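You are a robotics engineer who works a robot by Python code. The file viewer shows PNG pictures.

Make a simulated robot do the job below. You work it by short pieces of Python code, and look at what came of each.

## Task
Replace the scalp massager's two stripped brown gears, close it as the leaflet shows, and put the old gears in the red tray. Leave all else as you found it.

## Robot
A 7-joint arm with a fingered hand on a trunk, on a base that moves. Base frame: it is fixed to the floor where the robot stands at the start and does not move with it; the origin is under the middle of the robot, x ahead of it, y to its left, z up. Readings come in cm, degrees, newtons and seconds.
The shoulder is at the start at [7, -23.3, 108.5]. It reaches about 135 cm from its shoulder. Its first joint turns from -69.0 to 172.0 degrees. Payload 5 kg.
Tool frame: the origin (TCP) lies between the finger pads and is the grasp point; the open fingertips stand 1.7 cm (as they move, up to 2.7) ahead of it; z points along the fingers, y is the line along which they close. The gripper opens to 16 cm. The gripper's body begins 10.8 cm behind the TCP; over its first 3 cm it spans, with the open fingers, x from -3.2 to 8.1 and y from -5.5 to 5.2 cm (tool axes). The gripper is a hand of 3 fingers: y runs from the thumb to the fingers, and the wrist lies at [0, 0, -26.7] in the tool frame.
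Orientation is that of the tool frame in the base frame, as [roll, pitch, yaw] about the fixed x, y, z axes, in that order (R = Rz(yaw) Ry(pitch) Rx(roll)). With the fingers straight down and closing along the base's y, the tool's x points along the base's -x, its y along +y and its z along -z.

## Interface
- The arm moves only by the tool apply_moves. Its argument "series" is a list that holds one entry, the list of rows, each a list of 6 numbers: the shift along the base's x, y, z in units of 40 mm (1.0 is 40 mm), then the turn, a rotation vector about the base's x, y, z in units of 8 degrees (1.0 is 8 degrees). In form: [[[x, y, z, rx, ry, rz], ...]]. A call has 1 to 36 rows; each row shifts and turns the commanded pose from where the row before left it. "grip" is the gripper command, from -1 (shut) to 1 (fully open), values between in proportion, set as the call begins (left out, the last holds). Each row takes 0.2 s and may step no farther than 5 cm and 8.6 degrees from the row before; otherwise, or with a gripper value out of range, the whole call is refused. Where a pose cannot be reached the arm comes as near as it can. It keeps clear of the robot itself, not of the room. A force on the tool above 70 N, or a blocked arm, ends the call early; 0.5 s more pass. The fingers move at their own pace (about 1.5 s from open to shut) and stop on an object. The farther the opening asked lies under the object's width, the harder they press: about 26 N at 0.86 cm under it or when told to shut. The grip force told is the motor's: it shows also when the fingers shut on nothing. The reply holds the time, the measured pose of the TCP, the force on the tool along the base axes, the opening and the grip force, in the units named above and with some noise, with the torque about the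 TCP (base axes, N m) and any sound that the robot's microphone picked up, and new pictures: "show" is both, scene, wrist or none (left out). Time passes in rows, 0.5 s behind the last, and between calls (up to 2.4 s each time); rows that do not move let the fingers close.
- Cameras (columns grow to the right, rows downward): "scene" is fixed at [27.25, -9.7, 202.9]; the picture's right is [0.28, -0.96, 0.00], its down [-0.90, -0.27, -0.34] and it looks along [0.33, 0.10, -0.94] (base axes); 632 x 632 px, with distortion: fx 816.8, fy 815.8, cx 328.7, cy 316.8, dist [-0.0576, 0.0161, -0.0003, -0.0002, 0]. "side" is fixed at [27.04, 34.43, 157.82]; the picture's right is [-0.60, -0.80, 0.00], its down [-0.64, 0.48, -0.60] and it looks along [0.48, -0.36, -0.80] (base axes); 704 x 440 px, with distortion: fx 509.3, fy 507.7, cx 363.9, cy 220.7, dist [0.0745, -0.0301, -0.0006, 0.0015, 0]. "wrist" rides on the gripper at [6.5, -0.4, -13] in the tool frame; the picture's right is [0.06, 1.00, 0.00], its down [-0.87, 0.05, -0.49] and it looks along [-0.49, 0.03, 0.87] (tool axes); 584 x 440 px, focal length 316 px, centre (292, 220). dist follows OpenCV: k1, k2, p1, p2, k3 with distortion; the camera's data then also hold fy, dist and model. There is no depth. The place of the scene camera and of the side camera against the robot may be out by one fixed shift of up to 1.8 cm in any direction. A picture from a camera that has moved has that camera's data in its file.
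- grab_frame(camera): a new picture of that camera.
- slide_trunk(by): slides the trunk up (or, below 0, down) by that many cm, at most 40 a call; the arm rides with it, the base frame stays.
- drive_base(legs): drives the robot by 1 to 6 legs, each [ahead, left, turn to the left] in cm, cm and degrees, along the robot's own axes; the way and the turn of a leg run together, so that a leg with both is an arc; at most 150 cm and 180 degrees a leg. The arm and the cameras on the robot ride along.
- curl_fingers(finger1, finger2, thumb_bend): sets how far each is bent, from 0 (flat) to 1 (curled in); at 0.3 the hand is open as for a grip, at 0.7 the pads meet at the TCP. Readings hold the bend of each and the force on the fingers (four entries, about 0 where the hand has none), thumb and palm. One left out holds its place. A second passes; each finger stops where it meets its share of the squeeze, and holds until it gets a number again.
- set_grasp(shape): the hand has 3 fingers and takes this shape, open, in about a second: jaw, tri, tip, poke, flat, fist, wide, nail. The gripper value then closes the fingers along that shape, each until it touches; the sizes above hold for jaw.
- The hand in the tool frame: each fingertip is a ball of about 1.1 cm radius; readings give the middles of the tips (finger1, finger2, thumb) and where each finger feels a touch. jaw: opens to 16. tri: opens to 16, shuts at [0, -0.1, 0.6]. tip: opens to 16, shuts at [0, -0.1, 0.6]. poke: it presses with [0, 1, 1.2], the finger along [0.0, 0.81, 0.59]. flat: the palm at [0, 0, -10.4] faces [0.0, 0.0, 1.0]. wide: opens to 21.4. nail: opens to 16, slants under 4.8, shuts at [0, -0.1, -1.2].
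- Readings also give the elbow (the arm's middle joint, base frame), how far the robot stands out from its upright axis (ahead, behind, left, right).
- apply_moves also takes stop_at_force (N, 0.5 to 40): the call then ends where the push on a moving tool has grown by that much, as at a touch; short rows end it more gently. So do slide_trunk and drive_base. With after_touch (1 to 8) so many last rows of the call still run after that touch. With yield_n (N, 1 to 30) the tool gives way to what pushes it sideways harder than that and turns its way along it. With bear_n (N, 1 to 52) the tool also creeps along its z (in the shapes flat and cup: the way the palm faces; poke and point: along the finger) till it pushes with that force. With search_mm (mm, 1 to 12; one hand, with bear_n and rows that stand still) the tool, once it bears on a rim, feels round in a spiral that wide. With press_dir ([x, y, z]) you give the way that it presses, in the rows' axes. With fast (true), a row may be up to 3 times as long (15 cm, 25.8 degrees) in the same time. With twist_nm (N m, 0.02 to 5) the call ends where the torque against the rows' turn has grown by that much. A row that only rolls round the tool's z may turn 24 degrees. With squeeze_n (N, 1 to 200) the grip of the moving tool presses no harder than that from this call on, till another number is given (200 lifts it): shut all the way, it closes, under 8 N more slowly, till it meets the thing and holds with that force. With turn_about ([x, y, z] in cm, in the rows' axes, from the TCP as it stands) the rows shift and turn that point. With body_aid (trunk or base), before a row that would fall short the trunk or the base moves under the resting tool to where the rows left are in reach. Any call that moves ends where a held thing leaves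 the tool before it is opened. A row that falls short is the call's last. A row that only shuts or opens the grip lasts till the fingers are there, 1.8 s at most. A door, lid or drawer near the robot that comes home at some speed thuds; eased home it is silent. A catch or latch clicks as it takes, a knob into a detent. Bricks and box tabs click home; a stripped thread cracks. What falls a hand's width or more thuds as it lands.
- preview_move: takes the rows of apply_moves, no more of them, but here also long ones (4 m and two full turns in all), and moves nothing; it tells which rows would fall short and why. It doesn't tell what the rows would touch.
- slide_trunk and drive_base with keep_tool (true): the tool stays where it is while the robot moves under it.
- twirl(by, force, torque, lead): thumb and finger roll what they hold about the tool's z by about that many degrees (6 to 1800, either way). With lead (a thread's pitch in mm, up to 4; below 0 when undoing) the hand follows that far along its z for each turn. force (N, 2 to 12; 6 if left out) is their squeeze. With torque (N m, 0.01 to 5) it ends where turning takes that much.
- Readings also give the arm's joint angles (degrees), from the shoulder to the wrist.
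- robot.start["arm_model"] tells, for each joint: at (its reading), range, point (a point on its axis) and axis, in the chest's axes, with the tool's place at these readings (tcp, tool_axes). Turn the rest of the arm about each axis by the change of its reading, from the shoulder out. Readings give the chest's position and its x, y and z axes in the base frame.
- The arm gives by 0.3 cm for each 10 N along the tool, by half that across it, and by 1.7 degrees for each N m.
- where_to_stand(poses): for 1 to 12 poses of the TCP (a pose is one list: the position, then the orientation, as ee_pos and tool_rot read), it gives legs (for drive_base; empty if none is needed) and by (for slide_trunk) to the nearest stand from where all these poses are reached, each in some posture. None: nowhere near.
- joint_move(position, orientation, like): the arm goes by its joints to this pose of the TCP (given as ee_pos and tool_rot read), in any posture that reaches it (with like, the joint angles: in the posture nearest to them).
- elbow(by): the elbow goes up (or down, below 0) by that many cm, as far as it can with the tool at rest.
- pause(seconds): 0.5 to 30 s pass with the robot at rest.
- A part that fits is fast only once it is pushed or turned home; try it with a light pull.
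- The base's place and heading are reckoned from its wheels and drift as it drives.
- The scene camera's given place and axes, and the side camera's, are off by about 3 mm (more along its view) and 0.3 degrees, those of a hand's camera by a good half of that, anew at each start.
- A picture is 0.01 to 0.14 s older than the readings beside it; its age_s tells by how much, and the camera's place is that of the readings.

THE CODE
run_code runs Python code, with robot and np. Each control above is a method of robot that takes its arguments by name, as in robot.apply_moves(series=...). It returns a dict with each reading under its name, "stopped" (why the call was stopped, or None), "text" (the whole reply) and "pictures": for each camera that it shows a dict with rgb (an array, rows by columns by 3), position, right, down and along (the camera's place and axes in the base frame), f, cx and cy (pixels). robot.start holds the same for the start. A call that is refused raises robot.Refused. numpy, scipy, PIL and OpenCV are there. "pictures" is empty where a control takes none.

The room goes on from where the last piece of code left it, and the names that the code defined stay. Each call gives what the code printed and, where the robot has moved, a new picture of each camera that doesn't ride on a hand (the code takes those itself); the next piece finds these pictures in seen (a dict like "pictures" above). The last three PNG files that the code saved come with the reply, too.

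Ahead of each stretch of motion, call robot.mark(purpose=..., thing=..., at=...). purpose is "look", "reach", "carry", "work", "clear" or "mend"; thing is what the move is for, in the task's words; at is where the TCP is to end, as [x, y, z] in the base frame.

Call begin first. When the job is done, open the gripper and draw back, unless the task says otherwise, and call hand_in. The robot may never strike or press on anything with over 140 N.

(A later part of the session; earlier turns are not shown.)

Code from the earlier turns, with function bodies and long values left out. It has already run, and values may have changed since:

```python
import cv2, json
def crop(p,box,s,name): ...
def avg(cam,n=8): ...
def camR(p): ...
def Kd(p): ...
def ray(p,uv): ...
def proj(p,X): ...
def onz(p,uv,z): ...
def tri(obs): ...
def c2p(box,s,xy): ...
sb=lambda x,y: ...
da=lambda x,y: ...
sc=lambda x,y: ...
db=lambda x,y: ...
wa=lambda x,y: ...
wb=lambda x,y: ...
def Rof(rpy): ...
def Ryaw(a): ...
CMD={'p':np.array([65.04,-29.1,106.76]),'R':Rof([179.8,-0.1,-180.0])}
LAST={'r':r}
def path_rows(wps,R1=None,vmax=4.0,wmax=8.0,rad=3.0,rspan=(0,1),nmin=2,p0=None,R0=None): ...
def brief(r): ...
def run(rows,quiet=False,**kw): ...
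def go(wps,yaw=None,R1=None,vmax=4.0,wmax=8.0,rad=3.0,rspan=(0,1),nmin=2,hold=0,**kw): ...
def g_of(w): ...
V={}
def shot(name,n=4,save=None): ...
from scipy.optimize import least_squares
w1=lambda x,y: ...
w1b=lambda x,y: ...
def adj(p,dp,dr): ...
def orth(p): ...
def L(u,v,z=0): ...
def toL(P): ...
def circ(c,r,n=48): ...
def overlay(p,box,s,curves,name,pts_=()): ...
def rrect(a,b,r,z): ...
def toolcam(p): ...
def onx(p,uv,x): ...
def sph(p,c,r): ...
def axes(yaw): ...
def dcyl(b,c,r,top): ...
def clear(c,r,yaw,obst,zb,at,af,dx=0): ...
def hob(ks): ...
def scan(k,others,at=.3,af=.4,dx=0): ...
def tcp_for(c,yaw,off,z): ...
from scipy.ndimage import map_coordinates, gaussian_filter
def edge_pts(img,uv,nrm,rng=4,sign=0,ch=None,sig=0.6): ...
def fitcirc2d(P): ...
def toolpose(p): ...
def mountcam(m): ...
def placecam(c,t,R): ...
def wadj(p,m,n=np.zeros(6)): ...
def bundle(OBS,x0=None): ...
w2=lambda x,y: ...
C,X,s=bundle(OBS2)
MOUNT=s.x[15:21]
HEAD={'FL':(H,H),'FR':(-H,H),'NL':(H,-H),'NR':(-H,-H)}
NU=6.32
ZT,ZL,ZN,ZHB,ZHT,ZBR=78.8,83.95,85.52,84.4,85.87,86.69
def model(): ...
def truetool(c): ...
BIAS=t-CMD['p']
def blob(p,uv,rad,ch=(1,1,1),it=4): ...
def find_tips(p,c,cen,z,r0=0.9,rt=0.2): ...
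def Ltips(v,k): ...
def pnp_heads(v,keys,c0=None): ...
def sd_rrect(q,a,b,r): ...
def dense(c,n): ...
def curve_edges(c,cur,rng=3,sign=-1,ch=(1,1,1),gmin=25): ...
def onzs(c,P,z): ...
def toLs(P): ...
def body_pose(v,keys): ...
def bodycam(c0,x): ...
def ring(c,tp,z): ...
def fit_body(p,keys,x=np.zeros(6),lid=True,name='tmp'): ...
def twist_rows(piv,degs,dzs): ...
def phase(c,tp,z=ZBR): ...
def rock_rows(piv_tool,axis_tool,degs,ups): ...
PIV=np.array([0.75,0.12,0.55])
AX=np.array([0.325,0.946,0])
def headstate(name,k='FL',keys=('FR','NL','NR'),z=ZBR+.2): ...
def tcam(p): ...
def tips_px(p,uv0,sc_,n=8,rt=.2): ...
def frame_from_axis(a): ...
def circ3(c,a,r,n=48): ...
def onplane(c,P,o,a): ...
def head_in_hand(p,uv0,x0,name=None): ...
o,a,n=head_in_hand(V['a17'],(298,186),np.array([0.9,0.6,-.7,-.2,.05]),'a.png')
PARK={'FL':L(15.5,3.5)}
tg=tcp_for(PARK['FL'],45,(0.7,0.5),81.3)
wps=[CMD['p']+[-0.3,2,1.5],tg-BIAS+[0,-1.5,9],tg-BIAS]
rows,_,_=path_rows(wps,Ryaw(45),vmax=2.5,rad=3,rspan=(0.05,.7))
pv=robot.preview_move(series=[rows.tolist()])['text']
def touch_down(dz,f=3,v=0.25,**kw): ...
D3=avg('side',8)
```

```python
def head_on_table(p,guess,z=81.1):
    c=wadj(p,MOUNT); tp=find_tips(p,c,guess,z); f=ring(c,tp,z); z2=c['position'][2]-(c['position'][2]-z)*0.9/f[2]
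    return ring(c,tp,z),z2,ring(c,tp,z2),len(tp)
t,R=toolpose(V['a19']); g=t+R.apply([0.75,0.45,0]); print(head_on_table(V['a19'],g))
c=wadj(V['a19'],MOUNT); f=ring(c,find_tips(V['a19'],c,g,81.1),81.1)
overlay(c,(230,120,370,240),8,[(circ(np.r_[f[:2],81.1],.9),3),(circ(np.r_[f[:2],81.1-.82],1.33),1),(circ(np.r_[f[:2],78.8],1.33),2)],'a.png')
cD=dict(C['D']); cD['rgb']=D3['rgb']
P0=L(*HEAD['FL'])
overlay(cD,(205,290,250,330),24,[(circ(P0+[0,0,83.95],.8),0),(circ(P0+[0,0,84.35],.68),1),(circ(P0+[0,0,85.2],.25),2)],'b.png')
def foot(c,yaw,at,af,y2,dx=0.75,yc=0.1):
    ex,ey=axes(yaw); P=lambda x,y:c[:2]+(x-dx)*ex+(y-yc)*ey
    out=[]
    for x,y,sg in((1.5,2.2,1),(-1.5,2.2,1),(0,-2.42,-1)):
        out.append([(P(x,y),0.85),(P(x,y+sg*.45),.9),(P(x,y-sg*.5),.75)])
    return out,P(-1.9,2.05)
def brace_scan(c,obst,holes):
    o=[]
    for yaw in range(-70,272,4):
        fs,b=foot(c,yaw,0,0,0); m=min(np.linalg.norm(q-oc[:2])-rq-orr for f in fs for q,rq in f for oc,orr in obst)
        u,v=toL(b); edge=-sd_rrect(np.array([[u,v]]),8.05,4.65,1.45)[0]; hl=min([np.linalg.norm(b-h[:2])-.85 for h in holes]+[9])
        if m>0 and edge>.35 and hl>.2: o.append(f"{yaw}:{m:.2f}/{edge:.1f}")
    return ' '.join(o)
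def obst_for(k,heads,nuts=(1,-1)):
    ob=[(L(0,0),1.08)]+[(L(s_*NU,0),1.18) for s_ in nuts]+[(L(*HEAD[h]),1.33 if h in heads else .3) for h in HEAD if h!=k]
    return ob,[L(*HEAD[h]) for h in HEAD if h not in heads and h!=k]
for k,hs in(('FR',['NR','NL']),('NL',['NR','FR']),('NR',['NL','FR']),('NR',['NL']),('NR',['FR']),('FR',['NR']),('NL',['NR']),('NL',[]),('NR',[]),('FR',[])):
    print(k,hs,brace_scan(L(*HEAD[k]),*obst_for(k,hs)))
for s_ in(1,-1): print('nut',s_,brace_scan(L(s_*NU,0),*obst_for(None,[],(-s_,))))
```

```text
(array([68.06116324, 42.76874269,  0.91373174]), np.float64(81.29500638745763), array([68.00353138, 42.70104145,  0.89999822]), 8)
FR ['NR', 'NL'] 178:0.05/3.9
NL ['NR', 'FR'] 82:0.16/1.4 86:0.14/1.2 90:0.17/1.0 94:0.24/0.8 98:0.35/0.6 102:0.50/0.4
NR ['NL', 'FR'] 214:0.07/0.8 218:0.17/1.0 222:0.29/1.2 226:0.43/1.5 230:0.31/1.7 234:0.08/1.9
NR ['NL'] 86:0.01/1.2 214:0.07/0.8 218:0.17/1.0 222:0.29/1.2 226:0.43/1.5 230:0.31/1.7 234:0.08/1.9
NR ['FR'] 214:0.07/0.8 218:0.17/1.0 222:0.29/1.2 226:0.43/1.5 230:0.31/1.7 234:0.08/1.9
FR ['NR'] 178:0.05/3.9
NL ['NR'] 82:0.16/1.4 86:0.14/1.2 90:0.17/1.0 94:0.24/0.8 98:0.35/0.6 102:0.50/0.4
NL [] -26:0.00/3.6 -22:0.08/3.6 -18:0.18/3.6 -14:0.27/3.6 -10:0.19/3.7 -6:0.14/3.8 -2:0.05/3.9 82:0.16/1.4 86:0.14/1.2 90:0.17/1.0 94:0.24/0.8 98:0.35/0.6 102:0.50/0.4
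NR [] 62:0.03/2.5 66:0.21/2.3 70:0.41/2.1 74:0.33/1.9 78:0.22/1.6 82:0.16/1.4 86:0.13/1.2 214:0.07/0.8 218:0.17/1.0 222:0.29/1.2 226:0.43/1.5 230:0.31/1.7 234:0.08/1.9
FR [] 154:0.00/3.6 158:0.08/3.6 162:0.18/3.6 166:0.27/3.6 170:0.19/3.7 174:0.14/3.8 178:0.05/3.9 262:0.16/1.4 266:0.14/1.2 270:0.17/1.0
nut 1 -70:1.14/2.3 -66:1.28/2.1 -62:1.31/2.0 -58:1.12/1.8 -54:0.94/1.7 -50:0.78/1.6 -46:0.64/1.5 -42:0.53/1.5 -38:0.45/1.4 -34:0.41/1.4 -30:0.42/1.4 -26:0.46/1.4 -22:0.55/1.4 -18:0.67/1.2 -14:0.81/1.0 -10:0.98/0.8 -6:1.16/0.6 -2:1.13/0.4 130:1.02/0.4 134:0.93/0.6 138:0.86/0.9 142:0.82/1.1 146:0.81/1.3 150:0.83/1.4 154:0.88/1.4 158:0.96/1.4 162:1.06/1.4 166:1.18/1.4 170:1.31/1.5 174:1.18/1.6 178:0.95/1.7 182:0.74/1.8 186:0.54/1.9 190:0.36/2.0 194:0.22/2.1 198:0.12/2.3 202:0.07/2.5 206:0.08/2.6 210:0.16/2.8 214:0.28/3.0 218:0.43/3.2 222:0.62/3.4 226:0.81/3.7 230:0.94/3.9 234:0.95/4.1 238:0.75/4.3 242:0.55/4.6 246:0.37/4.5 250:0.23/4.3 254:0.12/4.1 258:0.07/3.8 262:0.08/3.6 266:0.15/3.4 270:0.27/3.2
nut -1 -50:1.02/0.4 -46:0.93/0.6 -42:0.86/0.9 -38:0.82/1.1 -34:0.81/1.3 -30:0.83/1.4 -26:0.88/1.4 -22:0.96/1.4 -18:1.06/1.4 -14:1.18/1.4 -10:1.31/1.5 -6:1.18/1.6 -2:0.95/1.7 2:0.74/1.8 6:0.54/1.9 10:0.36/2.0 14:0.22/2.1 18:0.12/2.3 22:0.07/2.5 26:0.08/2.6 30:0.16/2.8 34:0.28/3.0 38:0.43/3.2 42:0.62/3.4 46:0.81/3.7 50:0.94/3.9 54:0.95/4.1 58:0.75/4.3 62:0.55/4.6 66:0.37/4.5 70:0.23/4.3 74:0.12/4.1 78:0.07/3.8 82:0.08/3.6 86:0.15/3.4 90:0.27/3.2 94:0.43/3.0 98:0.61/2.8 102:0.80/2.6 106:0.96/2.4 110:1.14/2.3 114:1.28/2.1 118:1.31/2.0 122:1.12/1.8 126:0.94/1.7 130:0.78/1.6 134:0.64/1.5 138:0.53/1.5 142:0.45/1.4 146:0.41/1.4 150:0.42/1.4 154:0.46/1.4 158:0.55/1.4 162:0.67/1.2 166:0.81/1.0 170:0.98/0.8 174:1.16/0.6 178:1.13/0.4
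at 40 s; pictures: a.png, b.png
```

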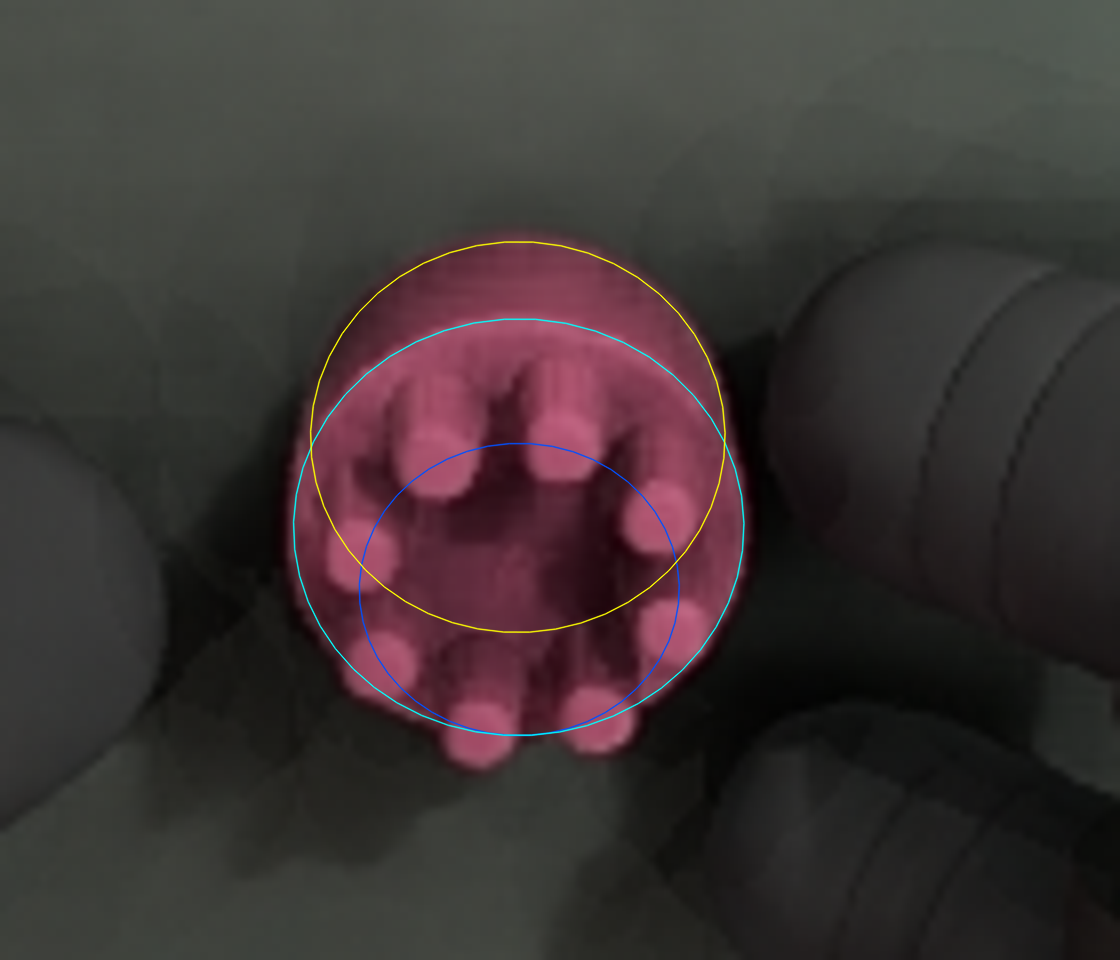

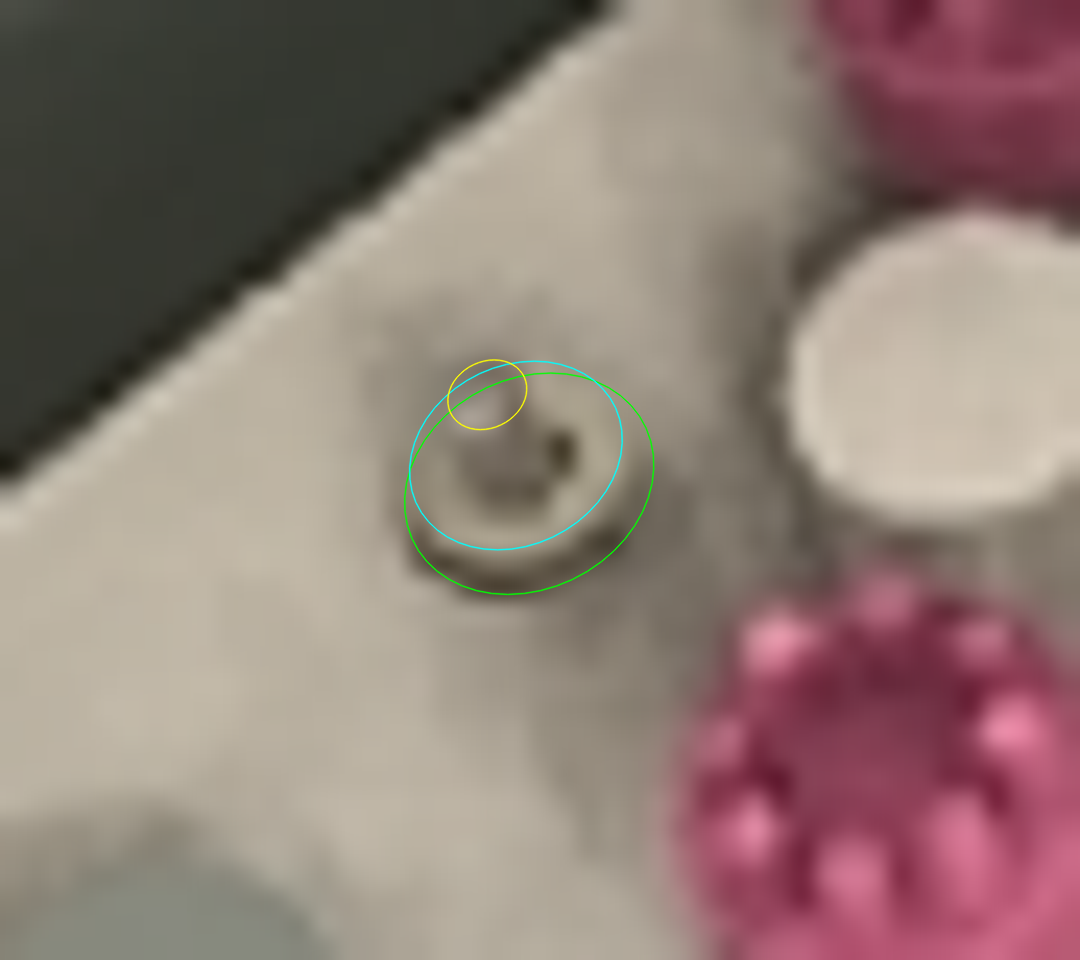

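```python
PARK['FL']=np.array([68.0,42.7,79.0])
BIAS=np.array([-0.2,0.28,0.12])
def hover(c,yaw,off,z,via=(),**kw):
    tg=tcp_for(c,yaw,off,z); return go(list(via)+[tg-BIAS+[0,0,1.8],tg-BIAS],yaw=yaw,**kw)
tg=tcp_for(L(*HEAD['NL']),95,(0.75,0.05),86.1)
robot.mark(purpose='reach',thing='pink head (near left) of the scalp massager',at=tg.tolist())
r=hover(L(*HEAD['NL']),95,(0.75,0.05),89.2,via=[CMD['p']+[0,0,10.5]],vmax=3,rad=4,rspan=(0.15,.9))
p=shot('b1'); x_,cb=fit_body(p,['FR','NL','NR']); print(x_.round(2),truetool(cb)[0].round(2),(truetool(cb)[0]-CMD['p']).round(2),r['joint angles'])
overlay(cb,(80,0,480,300),3,model(),'a.png')
```

```text
t=43.6 | ee_pos=[64.62, 29.18, 89.12] | tool_rot=[-179.9, 0.3, -85.0] | ft_force=[-0.9, 0.1, 0.4] | ft_torque=[0.02, 0.04, -0.02] | gripper_width=3.44 | finger_force=0.1 | finger forces=[0.0, 0.1, 0.1, 0.1, 0.1, 0.1] | fingertips=[[1.46, 2.65, 0.59], [-1.45, 2.71, 0.59], [-0.05, -2.76, 0.4]]
   >> joints allow a turn about the tool's z of: [170.0, -130.0]
[-0.12  0.05 -0.07  0.32 -0.49 -0.03] [64.72 29.2  89.27] [0.01 0.17 0.19] [123.6, -8.2, -110.1, 91.7, -63.2, 31.9, 6.7]
at 44 s; pictures: scene, side, a.png
```

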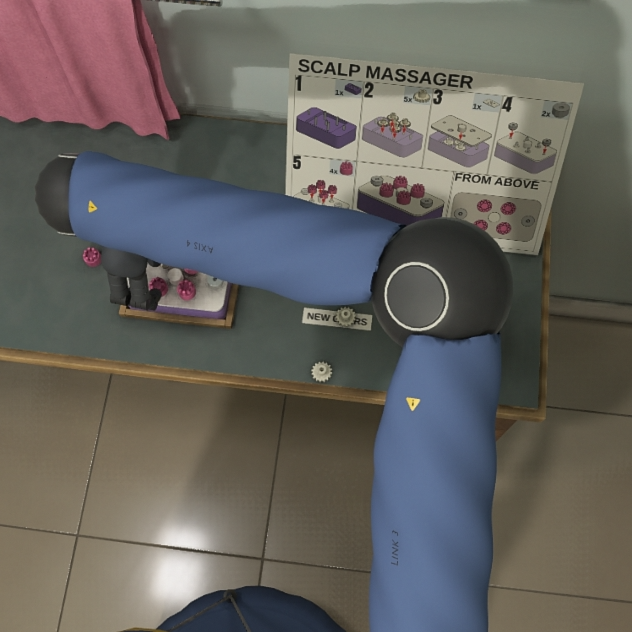

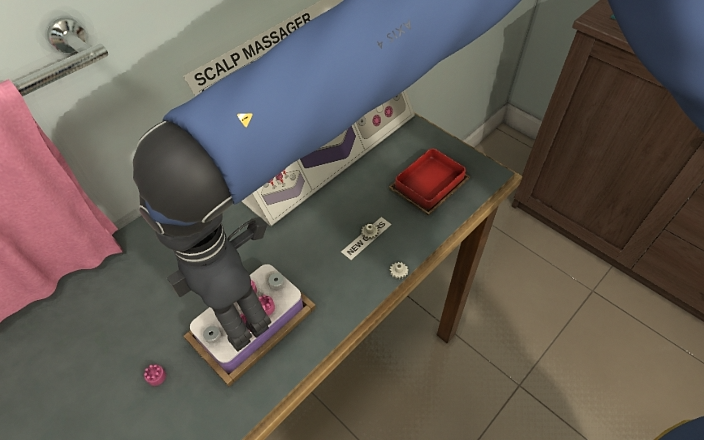

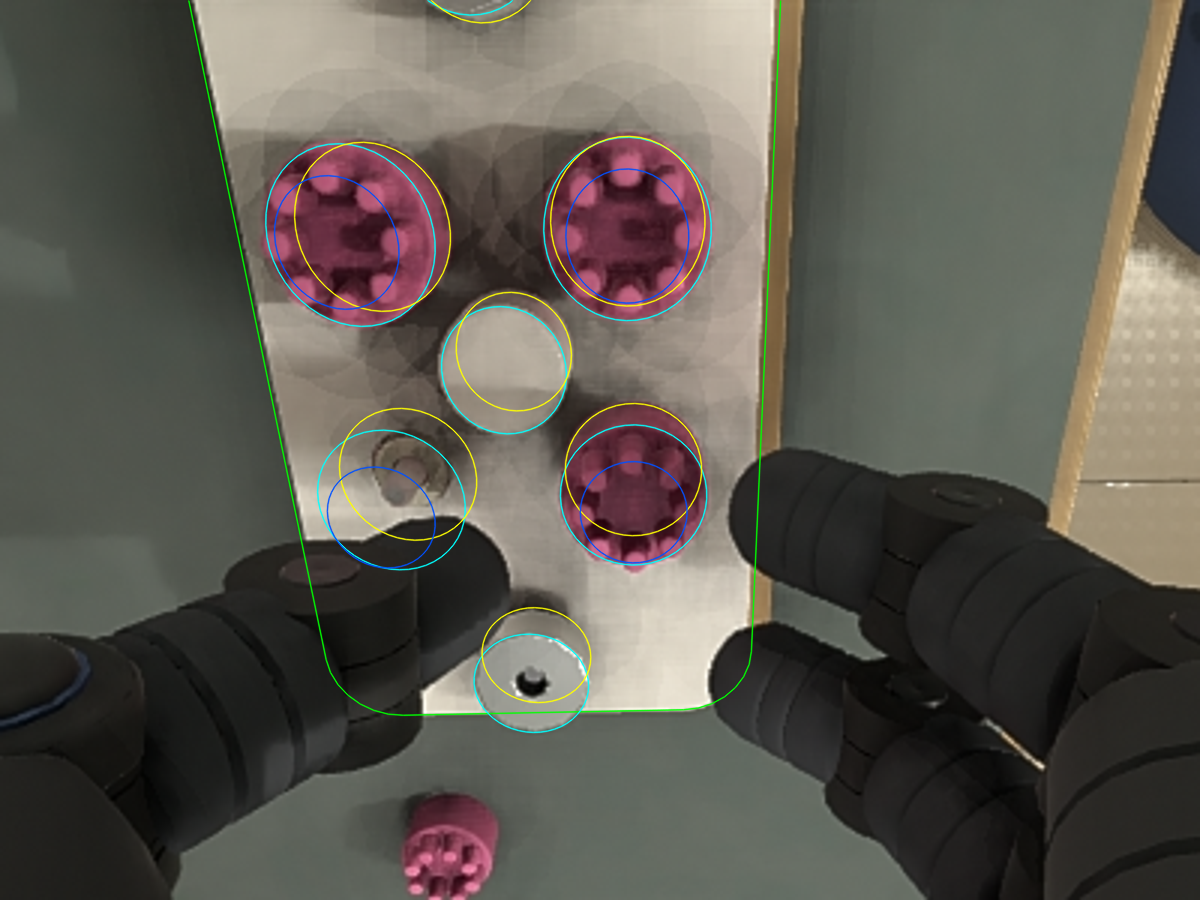

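```python
def fit_flat(p,keys,lid=True,extra=None):
    c=wadj(p,MOUNT); x=np.zeros(6)
    for it in range(3):
        cb=bodycam(c,x); tp={k:find_tips(p,cb,L(*HEAD[k]),ZBR) for k in keys}
        El=curve_edges(cb,dense(rrect(8.05,4.65,1.45,83.91),200),rng=6 if it==0 else 3,gmin=45) if lid else None
        Ek=curve_edges(cb,circ(L(0,0,ZN),1.09)[:-1],rng=4 if it==0 else 2,gmin=15)
        def res(x):
            cb=bodycam(c,x); e=[]
            for k in keys:
                if len(tp[k])>2: e+=list((np.linalg.norm((onzs(cb,tp[k],ZBR)-L(*HEAD[k]))[:,:2],axis=1)-0.897)/.015)
            if len(Ek): e+=list((np.linalg.norm((onzs(cb,Ek,ZN)-L(0,0))[:,:2],axis=1)-1.09)/.04)
            return np.r_[e,sd_rrect(toLs(onzs(cb,El,83.91)),8.05,4.65,1.45)/.04,np.repeat(x[3:5]/.3,6),np.repeat(x[:3]/.5,2)]
        x=least_squares(res,x,loss='soft_l1' if it==0 else 'cauchy').x
    cb=bodycam(c,x); return x,cb,truetool(cb)[0]
x_,cb,t=fit_flat(V['b1'],['FR','NL','NR']); print(x_.round(2),t.round(2))
def descend_brace(tg,t,w=2.5):
    global BIAS
    BIAS=t-CMD['p']
    r=go([tg-BIAS+[0,0,2.3],tg-BIAS+[0,0,0.35]],vmax=0.8,rad=.4,grip=g_of(w),stop_at_force=6)
    if r['stopped']: CMD['p'][2]=r['ee_pos'][2]-BIAS[2]; return False
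    r=run([[0,0,-.2/4,0,0,0],[0,0,-.2/4,0,0,0],[0,0,-.12/4,0,0,0]])
    return r['ft_force'][2]>2.5
def rock(total=14,n=7,lever=2.7,press=0.2):
    return rock_rows(PIV,AX,[total/n]*n,[np.radians(total/n)*lever-press/n]*n)
ok=descend_brace(tg,t)
if ok:
    robot.mark(purpose='work',thing='pink head (near left): brace finger 2 on the lid and lever the head off',at=(tg+[0,0,.5]).tolist())
    r=robot.curl_fingers(finger1=0.9,thumb_bend=0.9); LAST['r']=r; brief(r)
    r=run(np.r_[rock(),np.zeros((1,6))])
    p=shot('b2'); x_,cb=fit_body(p,['FR','NR']); f=ring(cb,find_tips(p,cb,L(*HEAD['NL']),ZBR+.4),ZBR); print(x_.round(2),toL(f).round(2),f[2])
    overlay(cb,(80,0,480,300),3,model(),'a.png')
else: shot('b2',save='a.png')
```

```text
[-0.11  0.05 -0.05  0.16 -0.27 -0.05] [64.7  29.19 89.25]
t=45.2 | ee_pos=[64.34, 29.28, 86.47] | tool_rot=[-179.9, 0.3, -85.0] | ft_force=[0.4, 0.4, 0.3] | ft_torque=[0.02, 0.0, 0.01] | gripper_width=2.55 | finger_force=0.1 | finger forces=[0.2, 0.0, 0.0, 0.0, 0.0, 0.1] | fingertips=[[1.49, 2.28, 0.61], [-1.56, 2.32, 0.61], [0.02, -2.45, 0.49]]
   >> joints allow a turn about the tool's z of: [170.0, -130.0]
t=46.1 | ee_pos=[64.32, 29.42, 86.09] | tool_rot=[-180.0, 0.3, -85.0] | ft_force=[-0.9, -1.0, 4.7] | ft_torque=[-0.06, 0.08, -0.01] | gripper_width=2.56 | finger_force=0.1 | finger forces=[2.5, 1.6, 0.1, 0.0, 0.6, 0.0] | fingertips=[[1.49, 2.28, 0.61], [-1.56, 2.32, 0.61], [0.02, -2.45, 0.49]]
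   >> touch: [[1.59, 2.14, 1.87], [-1.17, 2.04, 1.94], [0.58, -2.68, 1.88]]
   >> joints allow a turn about the tool's z of: [170.0, -130.0]
t=47.1 | ee_pos=[64.49, 29.44, 86.18] | tool_rot=[-179.6, 0.4, -85.0] | ft_force=[2.5, 0.7, 3.6] | ft_torque=[0.0, -0.15, -0.01] | gripper_width=2.81 | finger_force=14.3 | finger forces=[10.6, 1.9, 0.0, 0.0, 16.1, 0.1] | fingertips=[[1.54, 2.19, 0.49], [-1.56, 2.32, 0.61], [-0.06, -1.83, 0.48]]
   >> mean force: [0.89, -0.34, 5.05]
   >> touch: [[1.29, 1.56, 0.58], [-1.13, 2.25, 1.79], [0.42, -1.37, 0.81]]
t=48.9 | ee_pos=[64.25, 29.44, 86.4] | tool_rot=[-175.7, -12.4, -85.3] | ft_force=[1.1, 0.6, 6.9] | ft_torque=[0.22, 0.21, 0.1] | gripper_width=2.75 | finger_force=14.1 | finger forces=[8.0, 11.3, 0.0, 0.0, 9.9, 0.0] | fingertips=[[1.51, 2.03, 0.5], [-1.56, 2.19, 0.4], [-0.06, -1.83, 0.48]]
   >> touch: [[1.27, 1.4, 0.48], [-2.11, 1.97, 1.58], [0.53, -1.13, 0.27]]
   >> joints allow a turn about the tool's z of: [170.0, -20.0]
[-0.14 -0.08  0.01  0.27 -0.65  0.07] [ 2.47 -2.31] 0.9341815852528773
at 49 s; pictures: scene, side, a.png
```

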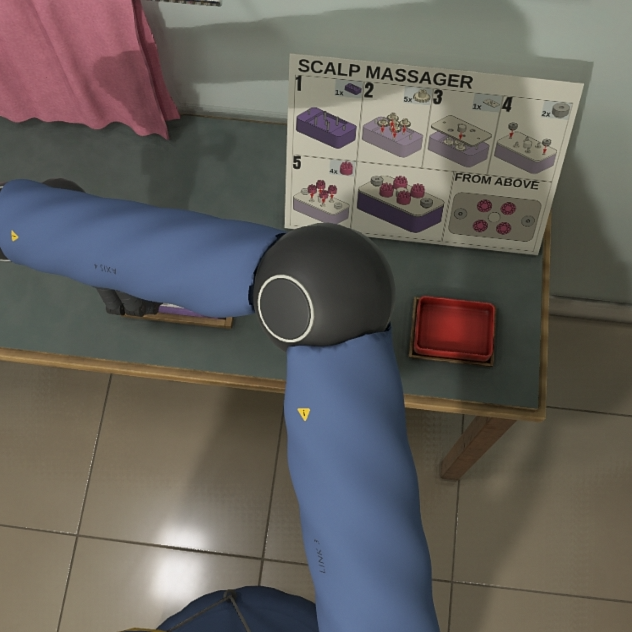

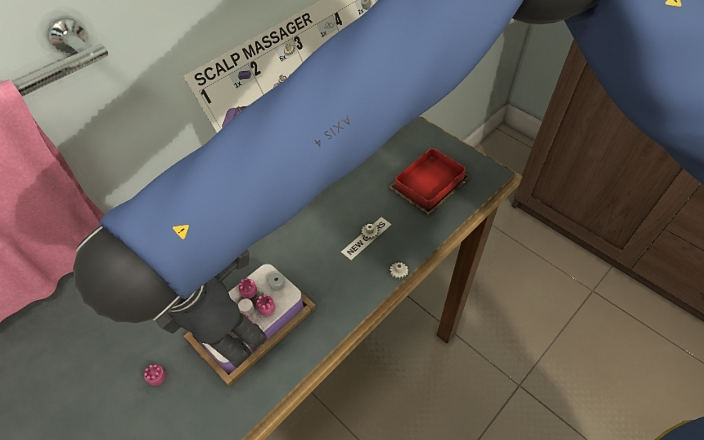

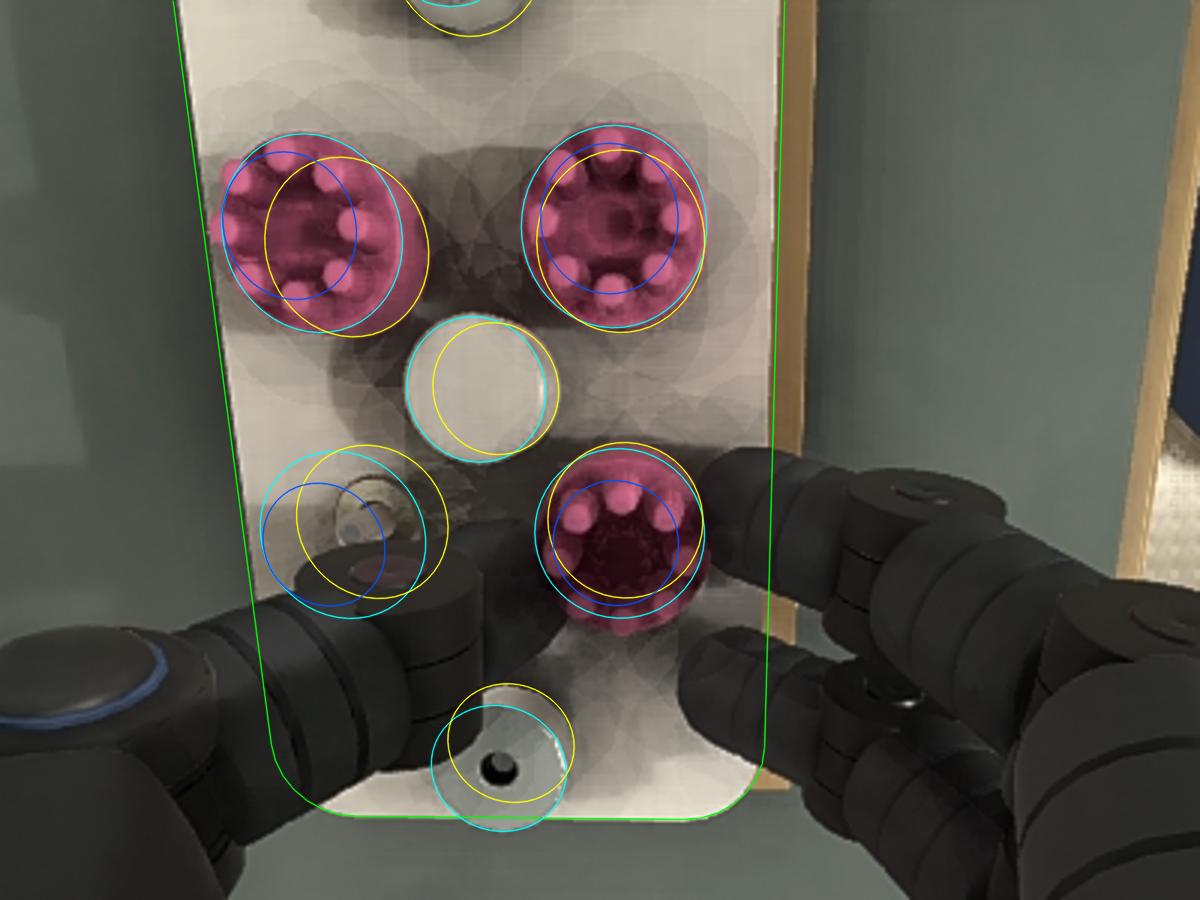

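```python
r=run([[0.01,0,d/4,0,0,0] for d in(.12,.18,.22,.25,.25)])
if r['ft_force'][2]>-2.5:
    r=go([CMD['p']+[0,0,2.0]],vmax=0.8,stop_at_force=5)
p=shot('b3',save='a.png')
```

```text
t=50.1 | ee_pos=[64.36, 29.62, 87.18] | tool_rot=[-175.2, -13.1, -85.6] | ft_force=[-0.6, 0.0, -0.3] | ft_torque=[0.01, 0.01, 0.01] | gripper_width=2.72 | finger_force=9.5 | finger forces=[9.6, 0.0, 0.1, 0.0, 9.3, 0.0] | fingertips=[[1.51, 2.16, 0.61], [-1.47, 2.51, 0.6], [0.06, -1.79, 0.35]]
   >> touch: [[1.14, 1.51, 0.32], -, [0.42, -1.0, 0.26]]
   >> joints allow a turn about the tool's z of: [170.0, -20.0]
   >> heard: pop
t=51.5 | ee_pos=[64.49, 29.55, 89.1] | tool_rot=[-175.2, -13.1, -85.6] | ft_force=[0.8, -0.2, 0.2] | ft_torque=[-0.03, -0.02, -0.01] | gripper_width=2.72 | finger_force=9.3 | finger forces=[9.6, 0.1, 0.0, 0.1, 9.2, 0.1] | fingertips=[[1.51, 2.16, 0.61], [-1.47, 2.51, 0.6], [0.06, -1.79, 0.35]]
   >> touch: [[1.18, 1.48, 0.39], -, [0.44, -1.0, 0.36]]
   >> joints allow a turn about the tool's z of: [170.0, -10.0]
at 52 s; pictures: scene, side, a.png
```

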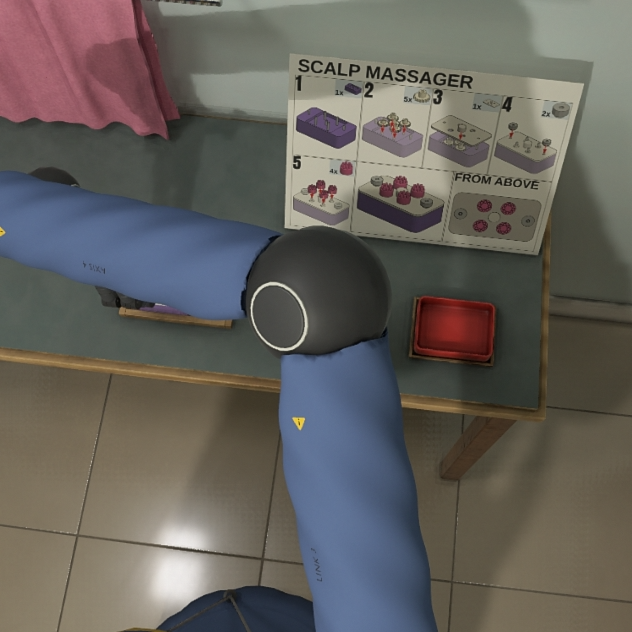

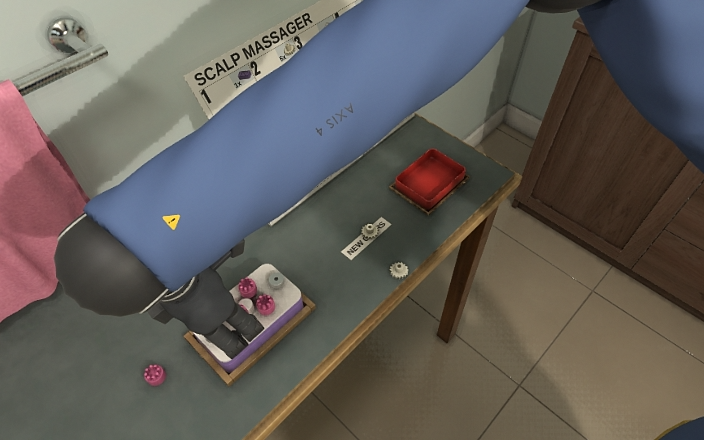

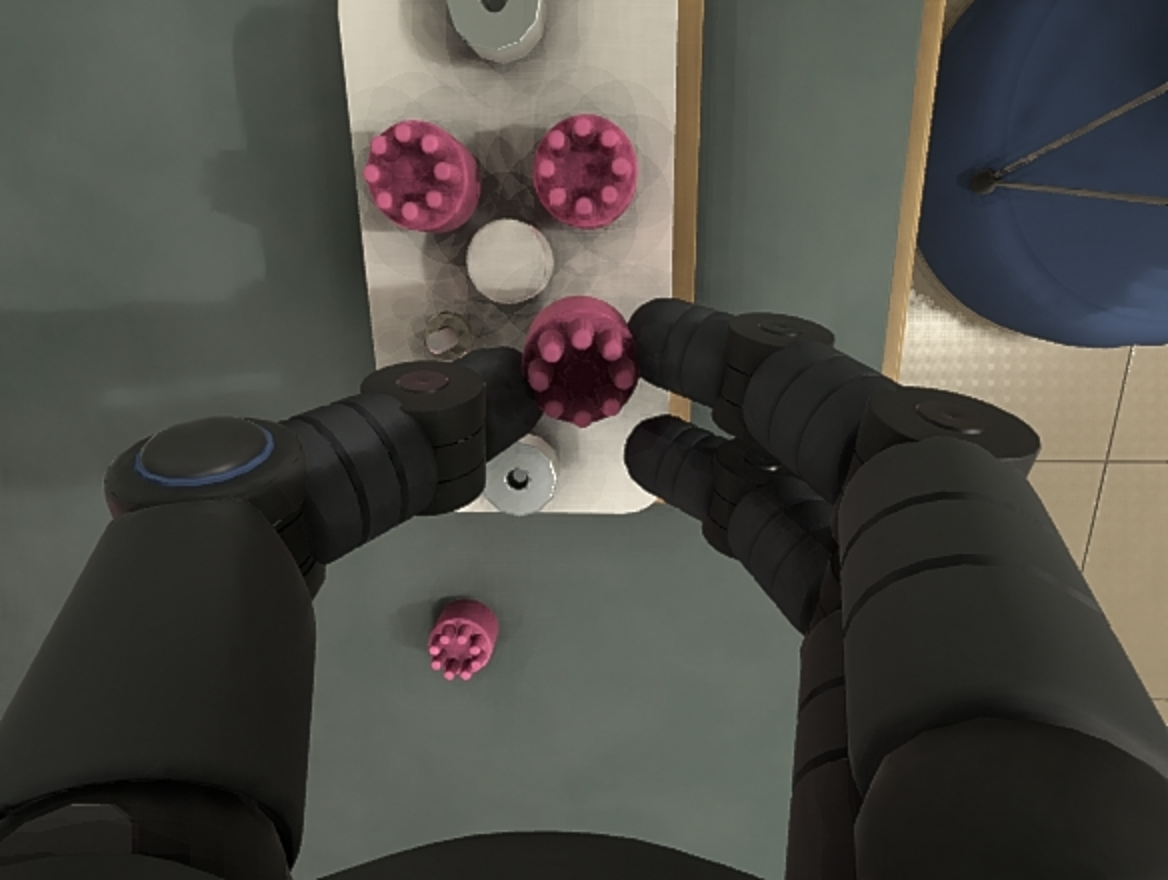

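```python
def park(name,spot,yaw,thing,zt=81.0,off=(0.75,0.25),w=3.6,up=1.5):
    tg=tcp_for(spot,yaw,off,zt+0.4)
    robot.mark(purpose='carry',thing=thing+': set it on the table',at=(tg-[0,0,.4]).tolist())
    d=tg[:2]-BIAS[:2]-CMD['p'][:2]; d/=np.linalg.norm(d)
    top=max(CMD['p'][2]+up,90.3)
    wps=[np.r_[CMD['p'][:2]+d*1.5,top],np.r_[tg[:2]-BIAS[:2]-d*1.0,top],tg-BIAS]
    rows,_,_=path_rows(wps,Ryaw(yaw),vmax=3,rad=3,rspan=(0.05,.8))
    pv=robot.preview_move(series=[rows.tolist()])['text']
    assert pv.startswith('every row'),pv
    r=run(rows,quiet=True); print(r['ee_pos'],r['ft_force'],r['stopped'])
    r=touch_down(1.0)
    robot.mark(purpose='clear',thing=thing,at=(CMD['p']+BIAS+[0,0,8]).tolist())
    r=run([[0]*6],grip=g_of(w))
    return shot(name,save='a.png')
BIAS=np.array([-0.1,0.22,0.15])
p=park('b4',L(15.5,-4),145,'pink head (near left)')
t,R=toolpose(p); h=head_on_table(p,t+R.apply([0.7,0.25,0]),81.25); print(h); PARK['NL']=np.r_[h[0][:2],79.0]
```

```text
[59.89, 42.03, 81.39] [-0.7, 0.3, 0.3] None
t=56.1 | ee_pos=[59.9, 41.93, 81.0] | tool_rot=[-179.9, 0.2, -34.9] | ft_force=[-0.3, 1.1, 1.2] | ft_torque=[-0.03, 0.04, -0.04] | gripper_width=2.71 | finger_force=10.6 | finger forces=[9.9, 1.1, 0.0, 0.0, 9.6, 0.1] | fingertips=[[1.51, 2.16, 0.61], [-1.47, 2.51, 0.6], [0.06, -1.79, 0.35]]
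   >> touch: [[1.21, 1.58, 0.42], [-1.37, 2.37, 1.81], [0.42, -0.88, 0.29]]
   >> joints allow a turn about the tool's z of: [220.0, -30.0]
   >> stopped in row 3: the force on the tool changed by as much as was asked; the commanded pose now lies on the row's line, as far along as the tool got
   STOPPED: stopped in row 3: the force on the tool changed by as much as was asked; the commanded pose now lies on the row's line, as far along as the tool got
t=59.0 | ee_pos=[59.88, 42.0, 80.91] | tool_rot=[180.0, 0.2, -34.9] | ft_force=[-0.6, 0.3, 1.2] | ft_torque=[-0.07, 0.05, -0.01] | gripper_width=3.96 | finger_force=0.0 | finger forces=[0.1, 1.3, 0.0, 0.0, 0.0, 0.0] | fingertips=[[1.52, 2.94, 0.72], [-1.54, 3.49, 0.69], [-0.07, -3.03, 0.37]]
   >> mean force: [-0.1, 0.09, 1.67]
   >> touch: [-, [-1.41, 3.39, 1.85], -]
   >> joints allow a turn about the tool's z of: [220.0, -30.0]
(array([60.40698401, 41.46312132,  0.90247153]), np.float64(81.28503571874474), array([60.42022951, 41.45466487,  0.90000043]), 8)
at 59 s; pictures: scene, side, a.png
```

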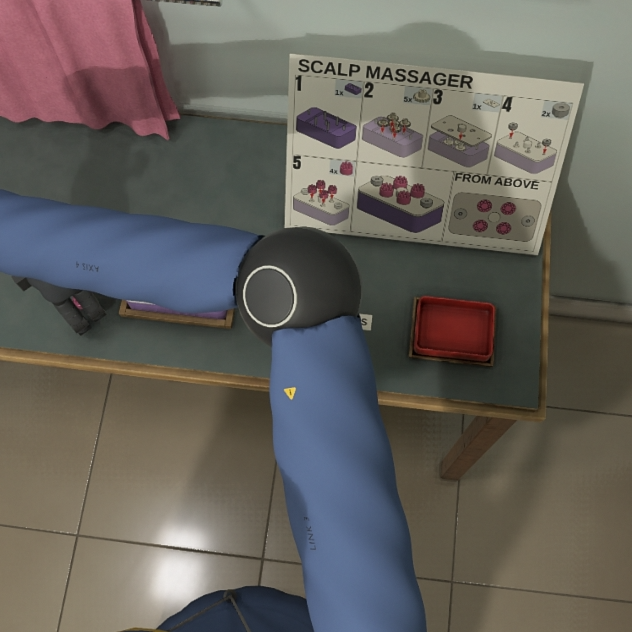

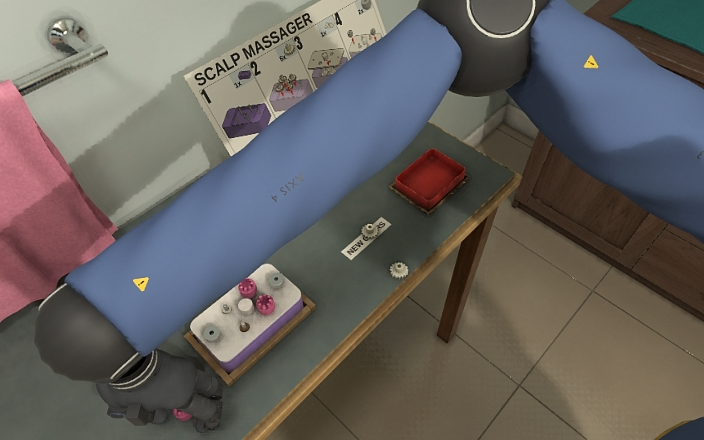

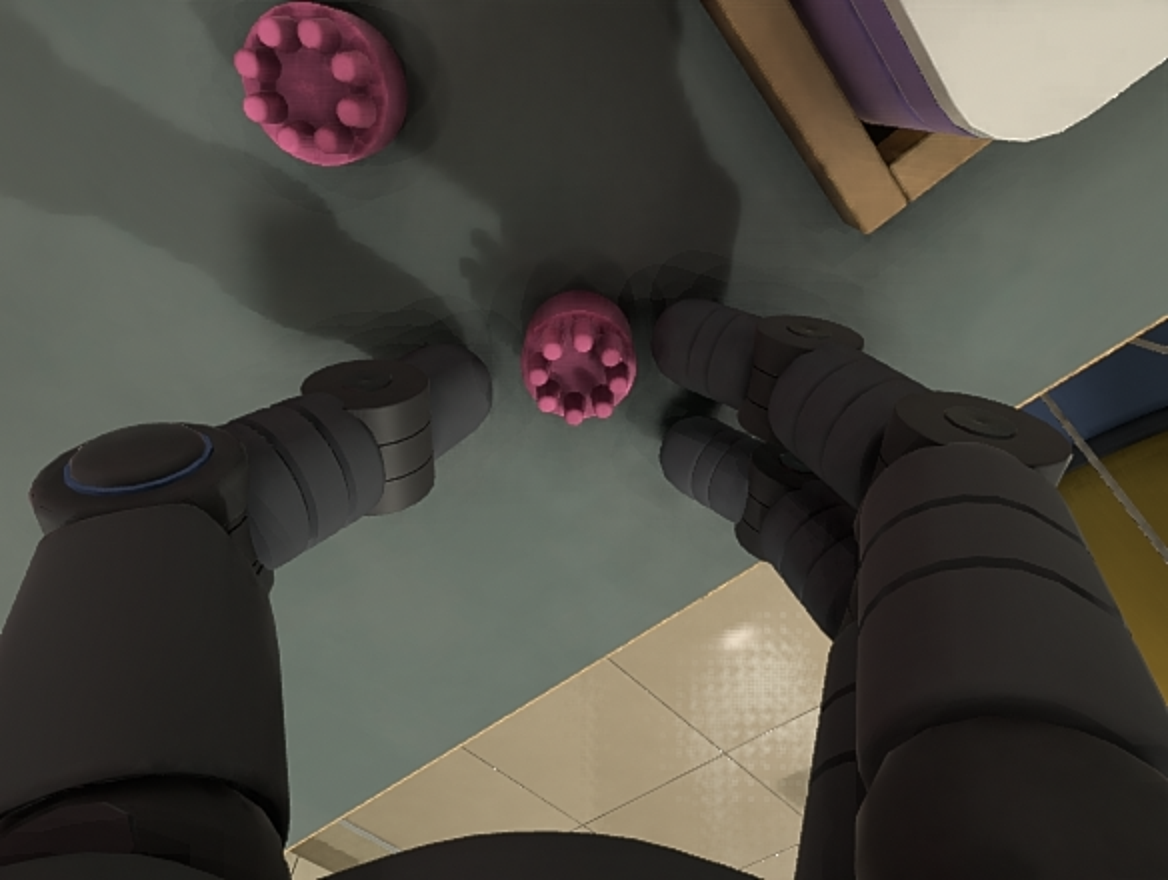

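```python
def check(wps,yaw,extra_rock=True,**kw):
    rows,p1,R1=path_rows(wps,Ryaw(yaw),**kw); sv=dict(CMD); CMD['R']=R1
    allr=np.r_[rows,[[0,0,-3.1/4,0,0,0]],rock(n=2)] if extra_rock else rows
    CMD.update(sv); return robot.preview_move(series=[allr.tolist()])['text']
tg=tcp_for(L(*HEAD['NR']),226,(0.75,0.05),86.1)
pv=check([CMD['p']+[0,0,10.5],tg-BIAS+[0,0,4.9],tg-BIAS+[0,0,3.1]],226,vmax=3,rad=4,rspan=(0.15,.9)); print(pv)
if pv.startswith('every row'):
    robot.mark(purpose='reach',thing='pink head (near right) of the scalp massager',at=tg.tolist())
    r=hover(L(*HEAD['NR']),226,(0.75,0.05),89.2,via=[CMD['p']+[0,0,10.5]],vmax=3,rad=4,rspan=(0.15,.9))
    p=shot('c1'); x_,cb,t=fit_flat(p,['FR','NR']); print(x_.round(2),t.round(2),(t-CMD['p']).round(2),r['joint angles'])
    overlay(cb,(80,0,480,300),3,model(),'a.png')
```

```text
every row is in reach
fingertips at the last pose, as now bent (base frame): [[67.8, 22.9, 85.9], [66.2, 20.4, 85.1], [62.5, 25.8, 86.3]]
t=63.8 | ee_pos=[64.84, 23.89, 89.15] | tool_rot=[-179.8, 0.0, 45.8] | ft_force=[0.3, -0.3, 0.2] | ft_torque=[0.0, 0.0, 0.02] | gripper_width=3.67 | finger_force=0.1 | finger forces=[0.0, 0.0, 0.0, 0.0, 0.0, 0.1] | fingertips=[[1.52, 2.8, 0.58], [-1.51, 2.89, 0.6], [-0.07, -3.03, 0.37]]
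   >> joints allow a turn about the tool's z of: [300.0, -60.0]
[-0.14 -0.07  0.    0.07  0.08  0.13] [64.91 24.02 89.2 ] [0.09 0.53 0.15] [132.7, -6.6, -121.3, 98.8, -46.9, 36.5, -118.0]
at 64 s; pictures: scene, side, a.png
```

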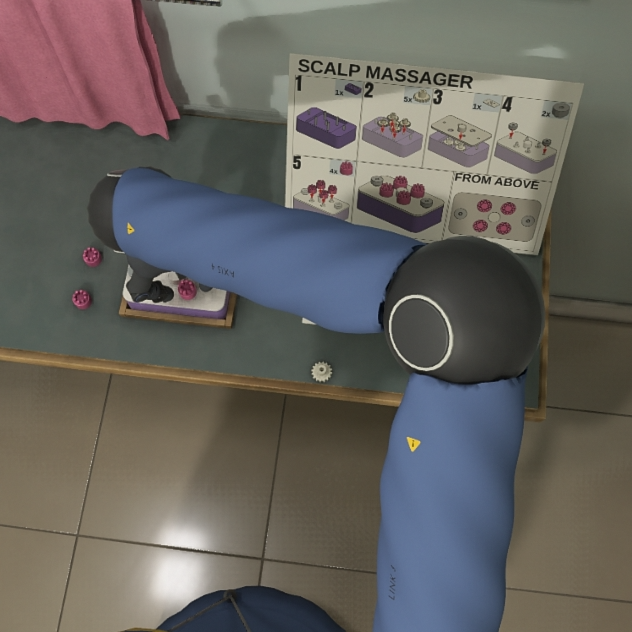

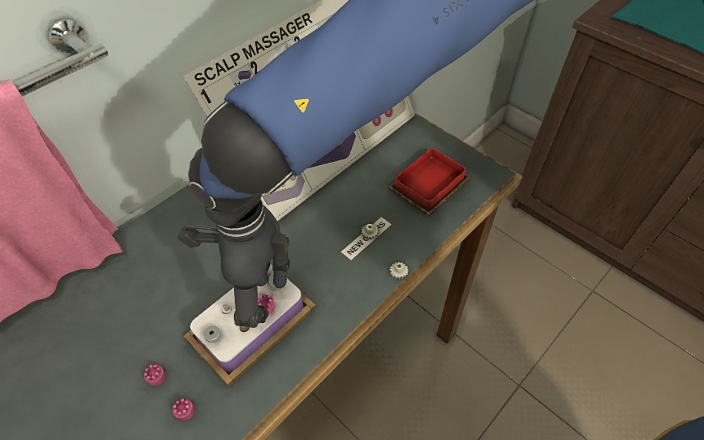

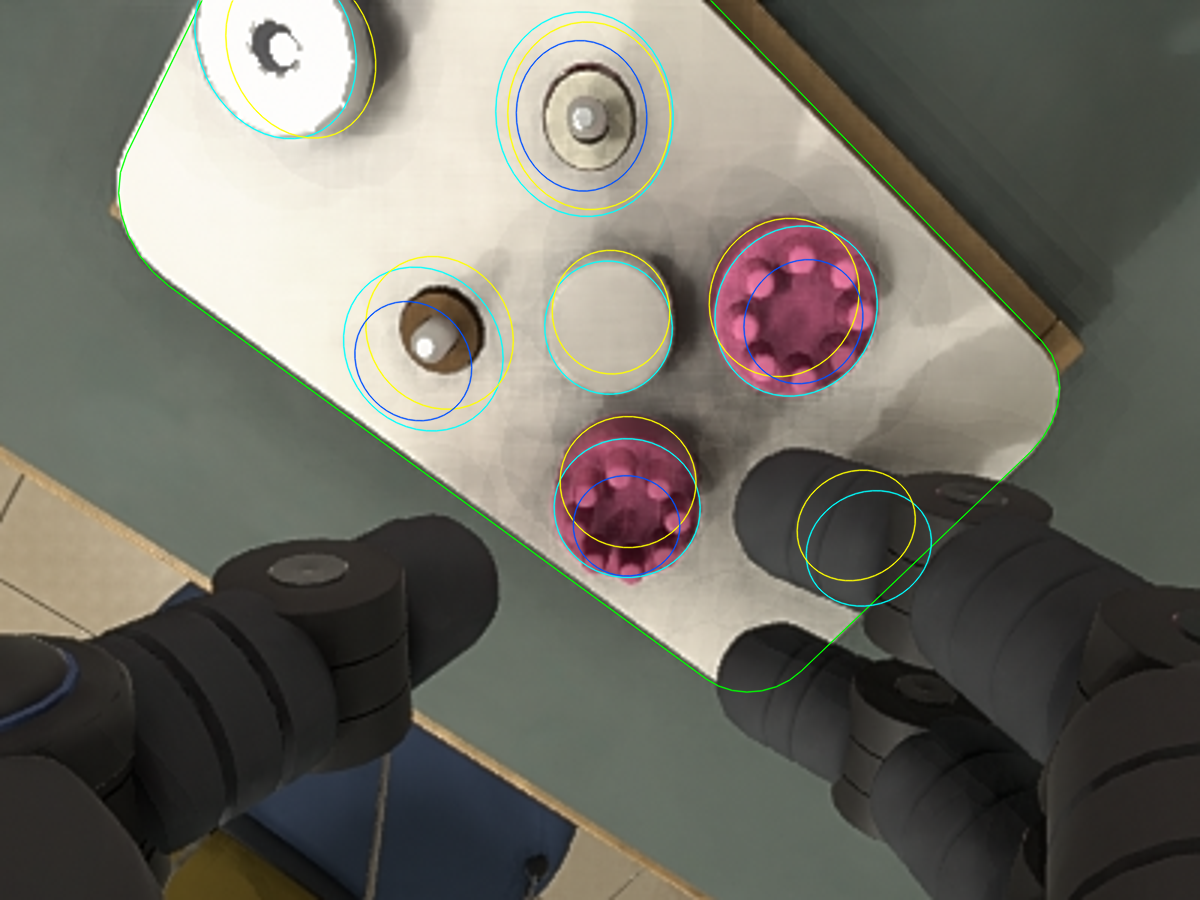

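```python
def descend_brace(tg,t,w=2.5,yaw=None):
    global BIAS
    BIAS=t-CMD['p']
    r=go([tg-BIAS+[0,0,2.3],tg-BIAS+[0,0,0.35]],yaw=yaw,rspan=(0,.4),vmax=0.8,rad=.4,grip=g_of(w),stop_at_force=6)
    if r['stopped']: CMD['p'][2]=r['ee_pos'][2]-BIAS[2]; return False
    r=run([[0,0,-.2/4,0,0,0],[0,0,-.2/4,0,0,0],[0,0,-.12/4,0,0,0]])
    return r['ft_force'][2]>2.5 and r['finger forces'][1]>0.5
def lever_off(thing,name,total=14):
    robot.mark(purpose='work',thing=thing+': brace finger 2 on the lid and lever it off',at=(CMD['p']+BIAS+[0,0,3]).tolist())
    r=robot.curl_fingers(finger1=0.9,thumb_bend=0.9); LAST['r']=r; brief(r)
    r=run(np.r_[rock(total),[[0,0,d/4,0,0,0] for d in(.12,.18,.22,.25,.25)]])
    if r['ft_force'][2]>-2.2 and 'pop' in r['text']:
        r=go([CMD['p']+[0,0,2.0]],vmax=1.0)
    return shot(name,save='a.png')
tg=tcp_for(L(*HEAD['NR']),228,(0.75,0.12),86.1)
if descend_brace(tg,t,2.4,228): lever_off('pink head (near right)','c2')
else: shot('c2',save='a.png')
```

```text
t=65.5 | ee_pos=[64.47, 23.6, 86.47] | tool_rot=[-179.7, -0.1, 47.6] | ft_force=[1.5, -0.7, 0.9] | ft_torque=[-0.01, -0.03, 0.01] | gripper_width=2.45 | finger_force=0.1 | finger forces=[1.4, 0.0, 0.0, 0.0, 0.0, 0.1] | fingertips=[[1.53, 2.44, 0.72], [-1.43, 2.14, 0.64], [0.02, -2.4, 0.52]]
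   >> touch: [[1.2, 1.56, 0.59], -, -]
   >> joints allow a turn about the tool's z of: [300.0, -60.0]
t=66.3 | ee_pos=[64.35, 23.44, 86.17] | tool_rot=[-179.7, -0.1, 47.6] | ft_force=[1.5, -0.7, 4.9] | ft_torque=[-0.08, -0.09, -0.01] | gripper_width=2.44 | finger_force=0.0 | finger forces=[4.5, 0.8, 0.1, 0.0, 0.2, 0.0] | fingertips=[[1.58, 2.24, 0.69], [-1.43, 2.14, 0.64], [0.02, -2.4, 0.52]]
   >> touch: [[1.28, 2.01, 1.07], [-1.68, 1.98, 1.83], -]
   >> joints allow a turn about the tool's z of: [300.0, -60.0]
t=67.6 | ee_pos=[64.18, 23.83, 86.17] | tool_rot=[179.7, 0.2, 48.3] | ft_force=[-6.5, 6.1, 4.6] | ft_torque=[-0.19, -0.3, 0.08] | gripper_width=2.65 | finger_force=30.8 | finger forces=[31.7, 2.3, 0.0, 0.0, 27.0, 0.0] | fingertips=[[1.5, 2.7, 0.58], [-1.49, 2.33, 0.64], [-0.05, -1.07, -0.15]]
   >> mean force: [-3.64, 3.72, 3.78]
   >> touch: [[1.47, 2.24, 1.04], [-1.5, 2.2, 1.84], [0.42, -0.39, -0.1]]
t=70.5 | ee_pos=[64.29, 23.27, 87.16] | tool_rot=[-175.5, -12.4, 47.4] | ft_force=[-3.3, 0.5, -1.8] | ft_torque=[-0.25, 0.09, 0.04] | gripper_width=2.69 | finger_force=22.6 | finger forces=[17.9, 7.7, 0.0, 0.0, 19.6, 0.0] | fingertips=[[1.41, 2.95, 0.72], [-1.51, 2.13, 0.6], [-0.07, -0.75, -0.34]]
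   >> touch: [[1.32, 2.39, 0.73], [-2.05, 2.0, 1.85], [0.4, -0.09, -0.12]]
   >> joints allow a turn about the tool's z of: [300.0, -60.0]
at 70 s; pictures: scene, side, a.png
```

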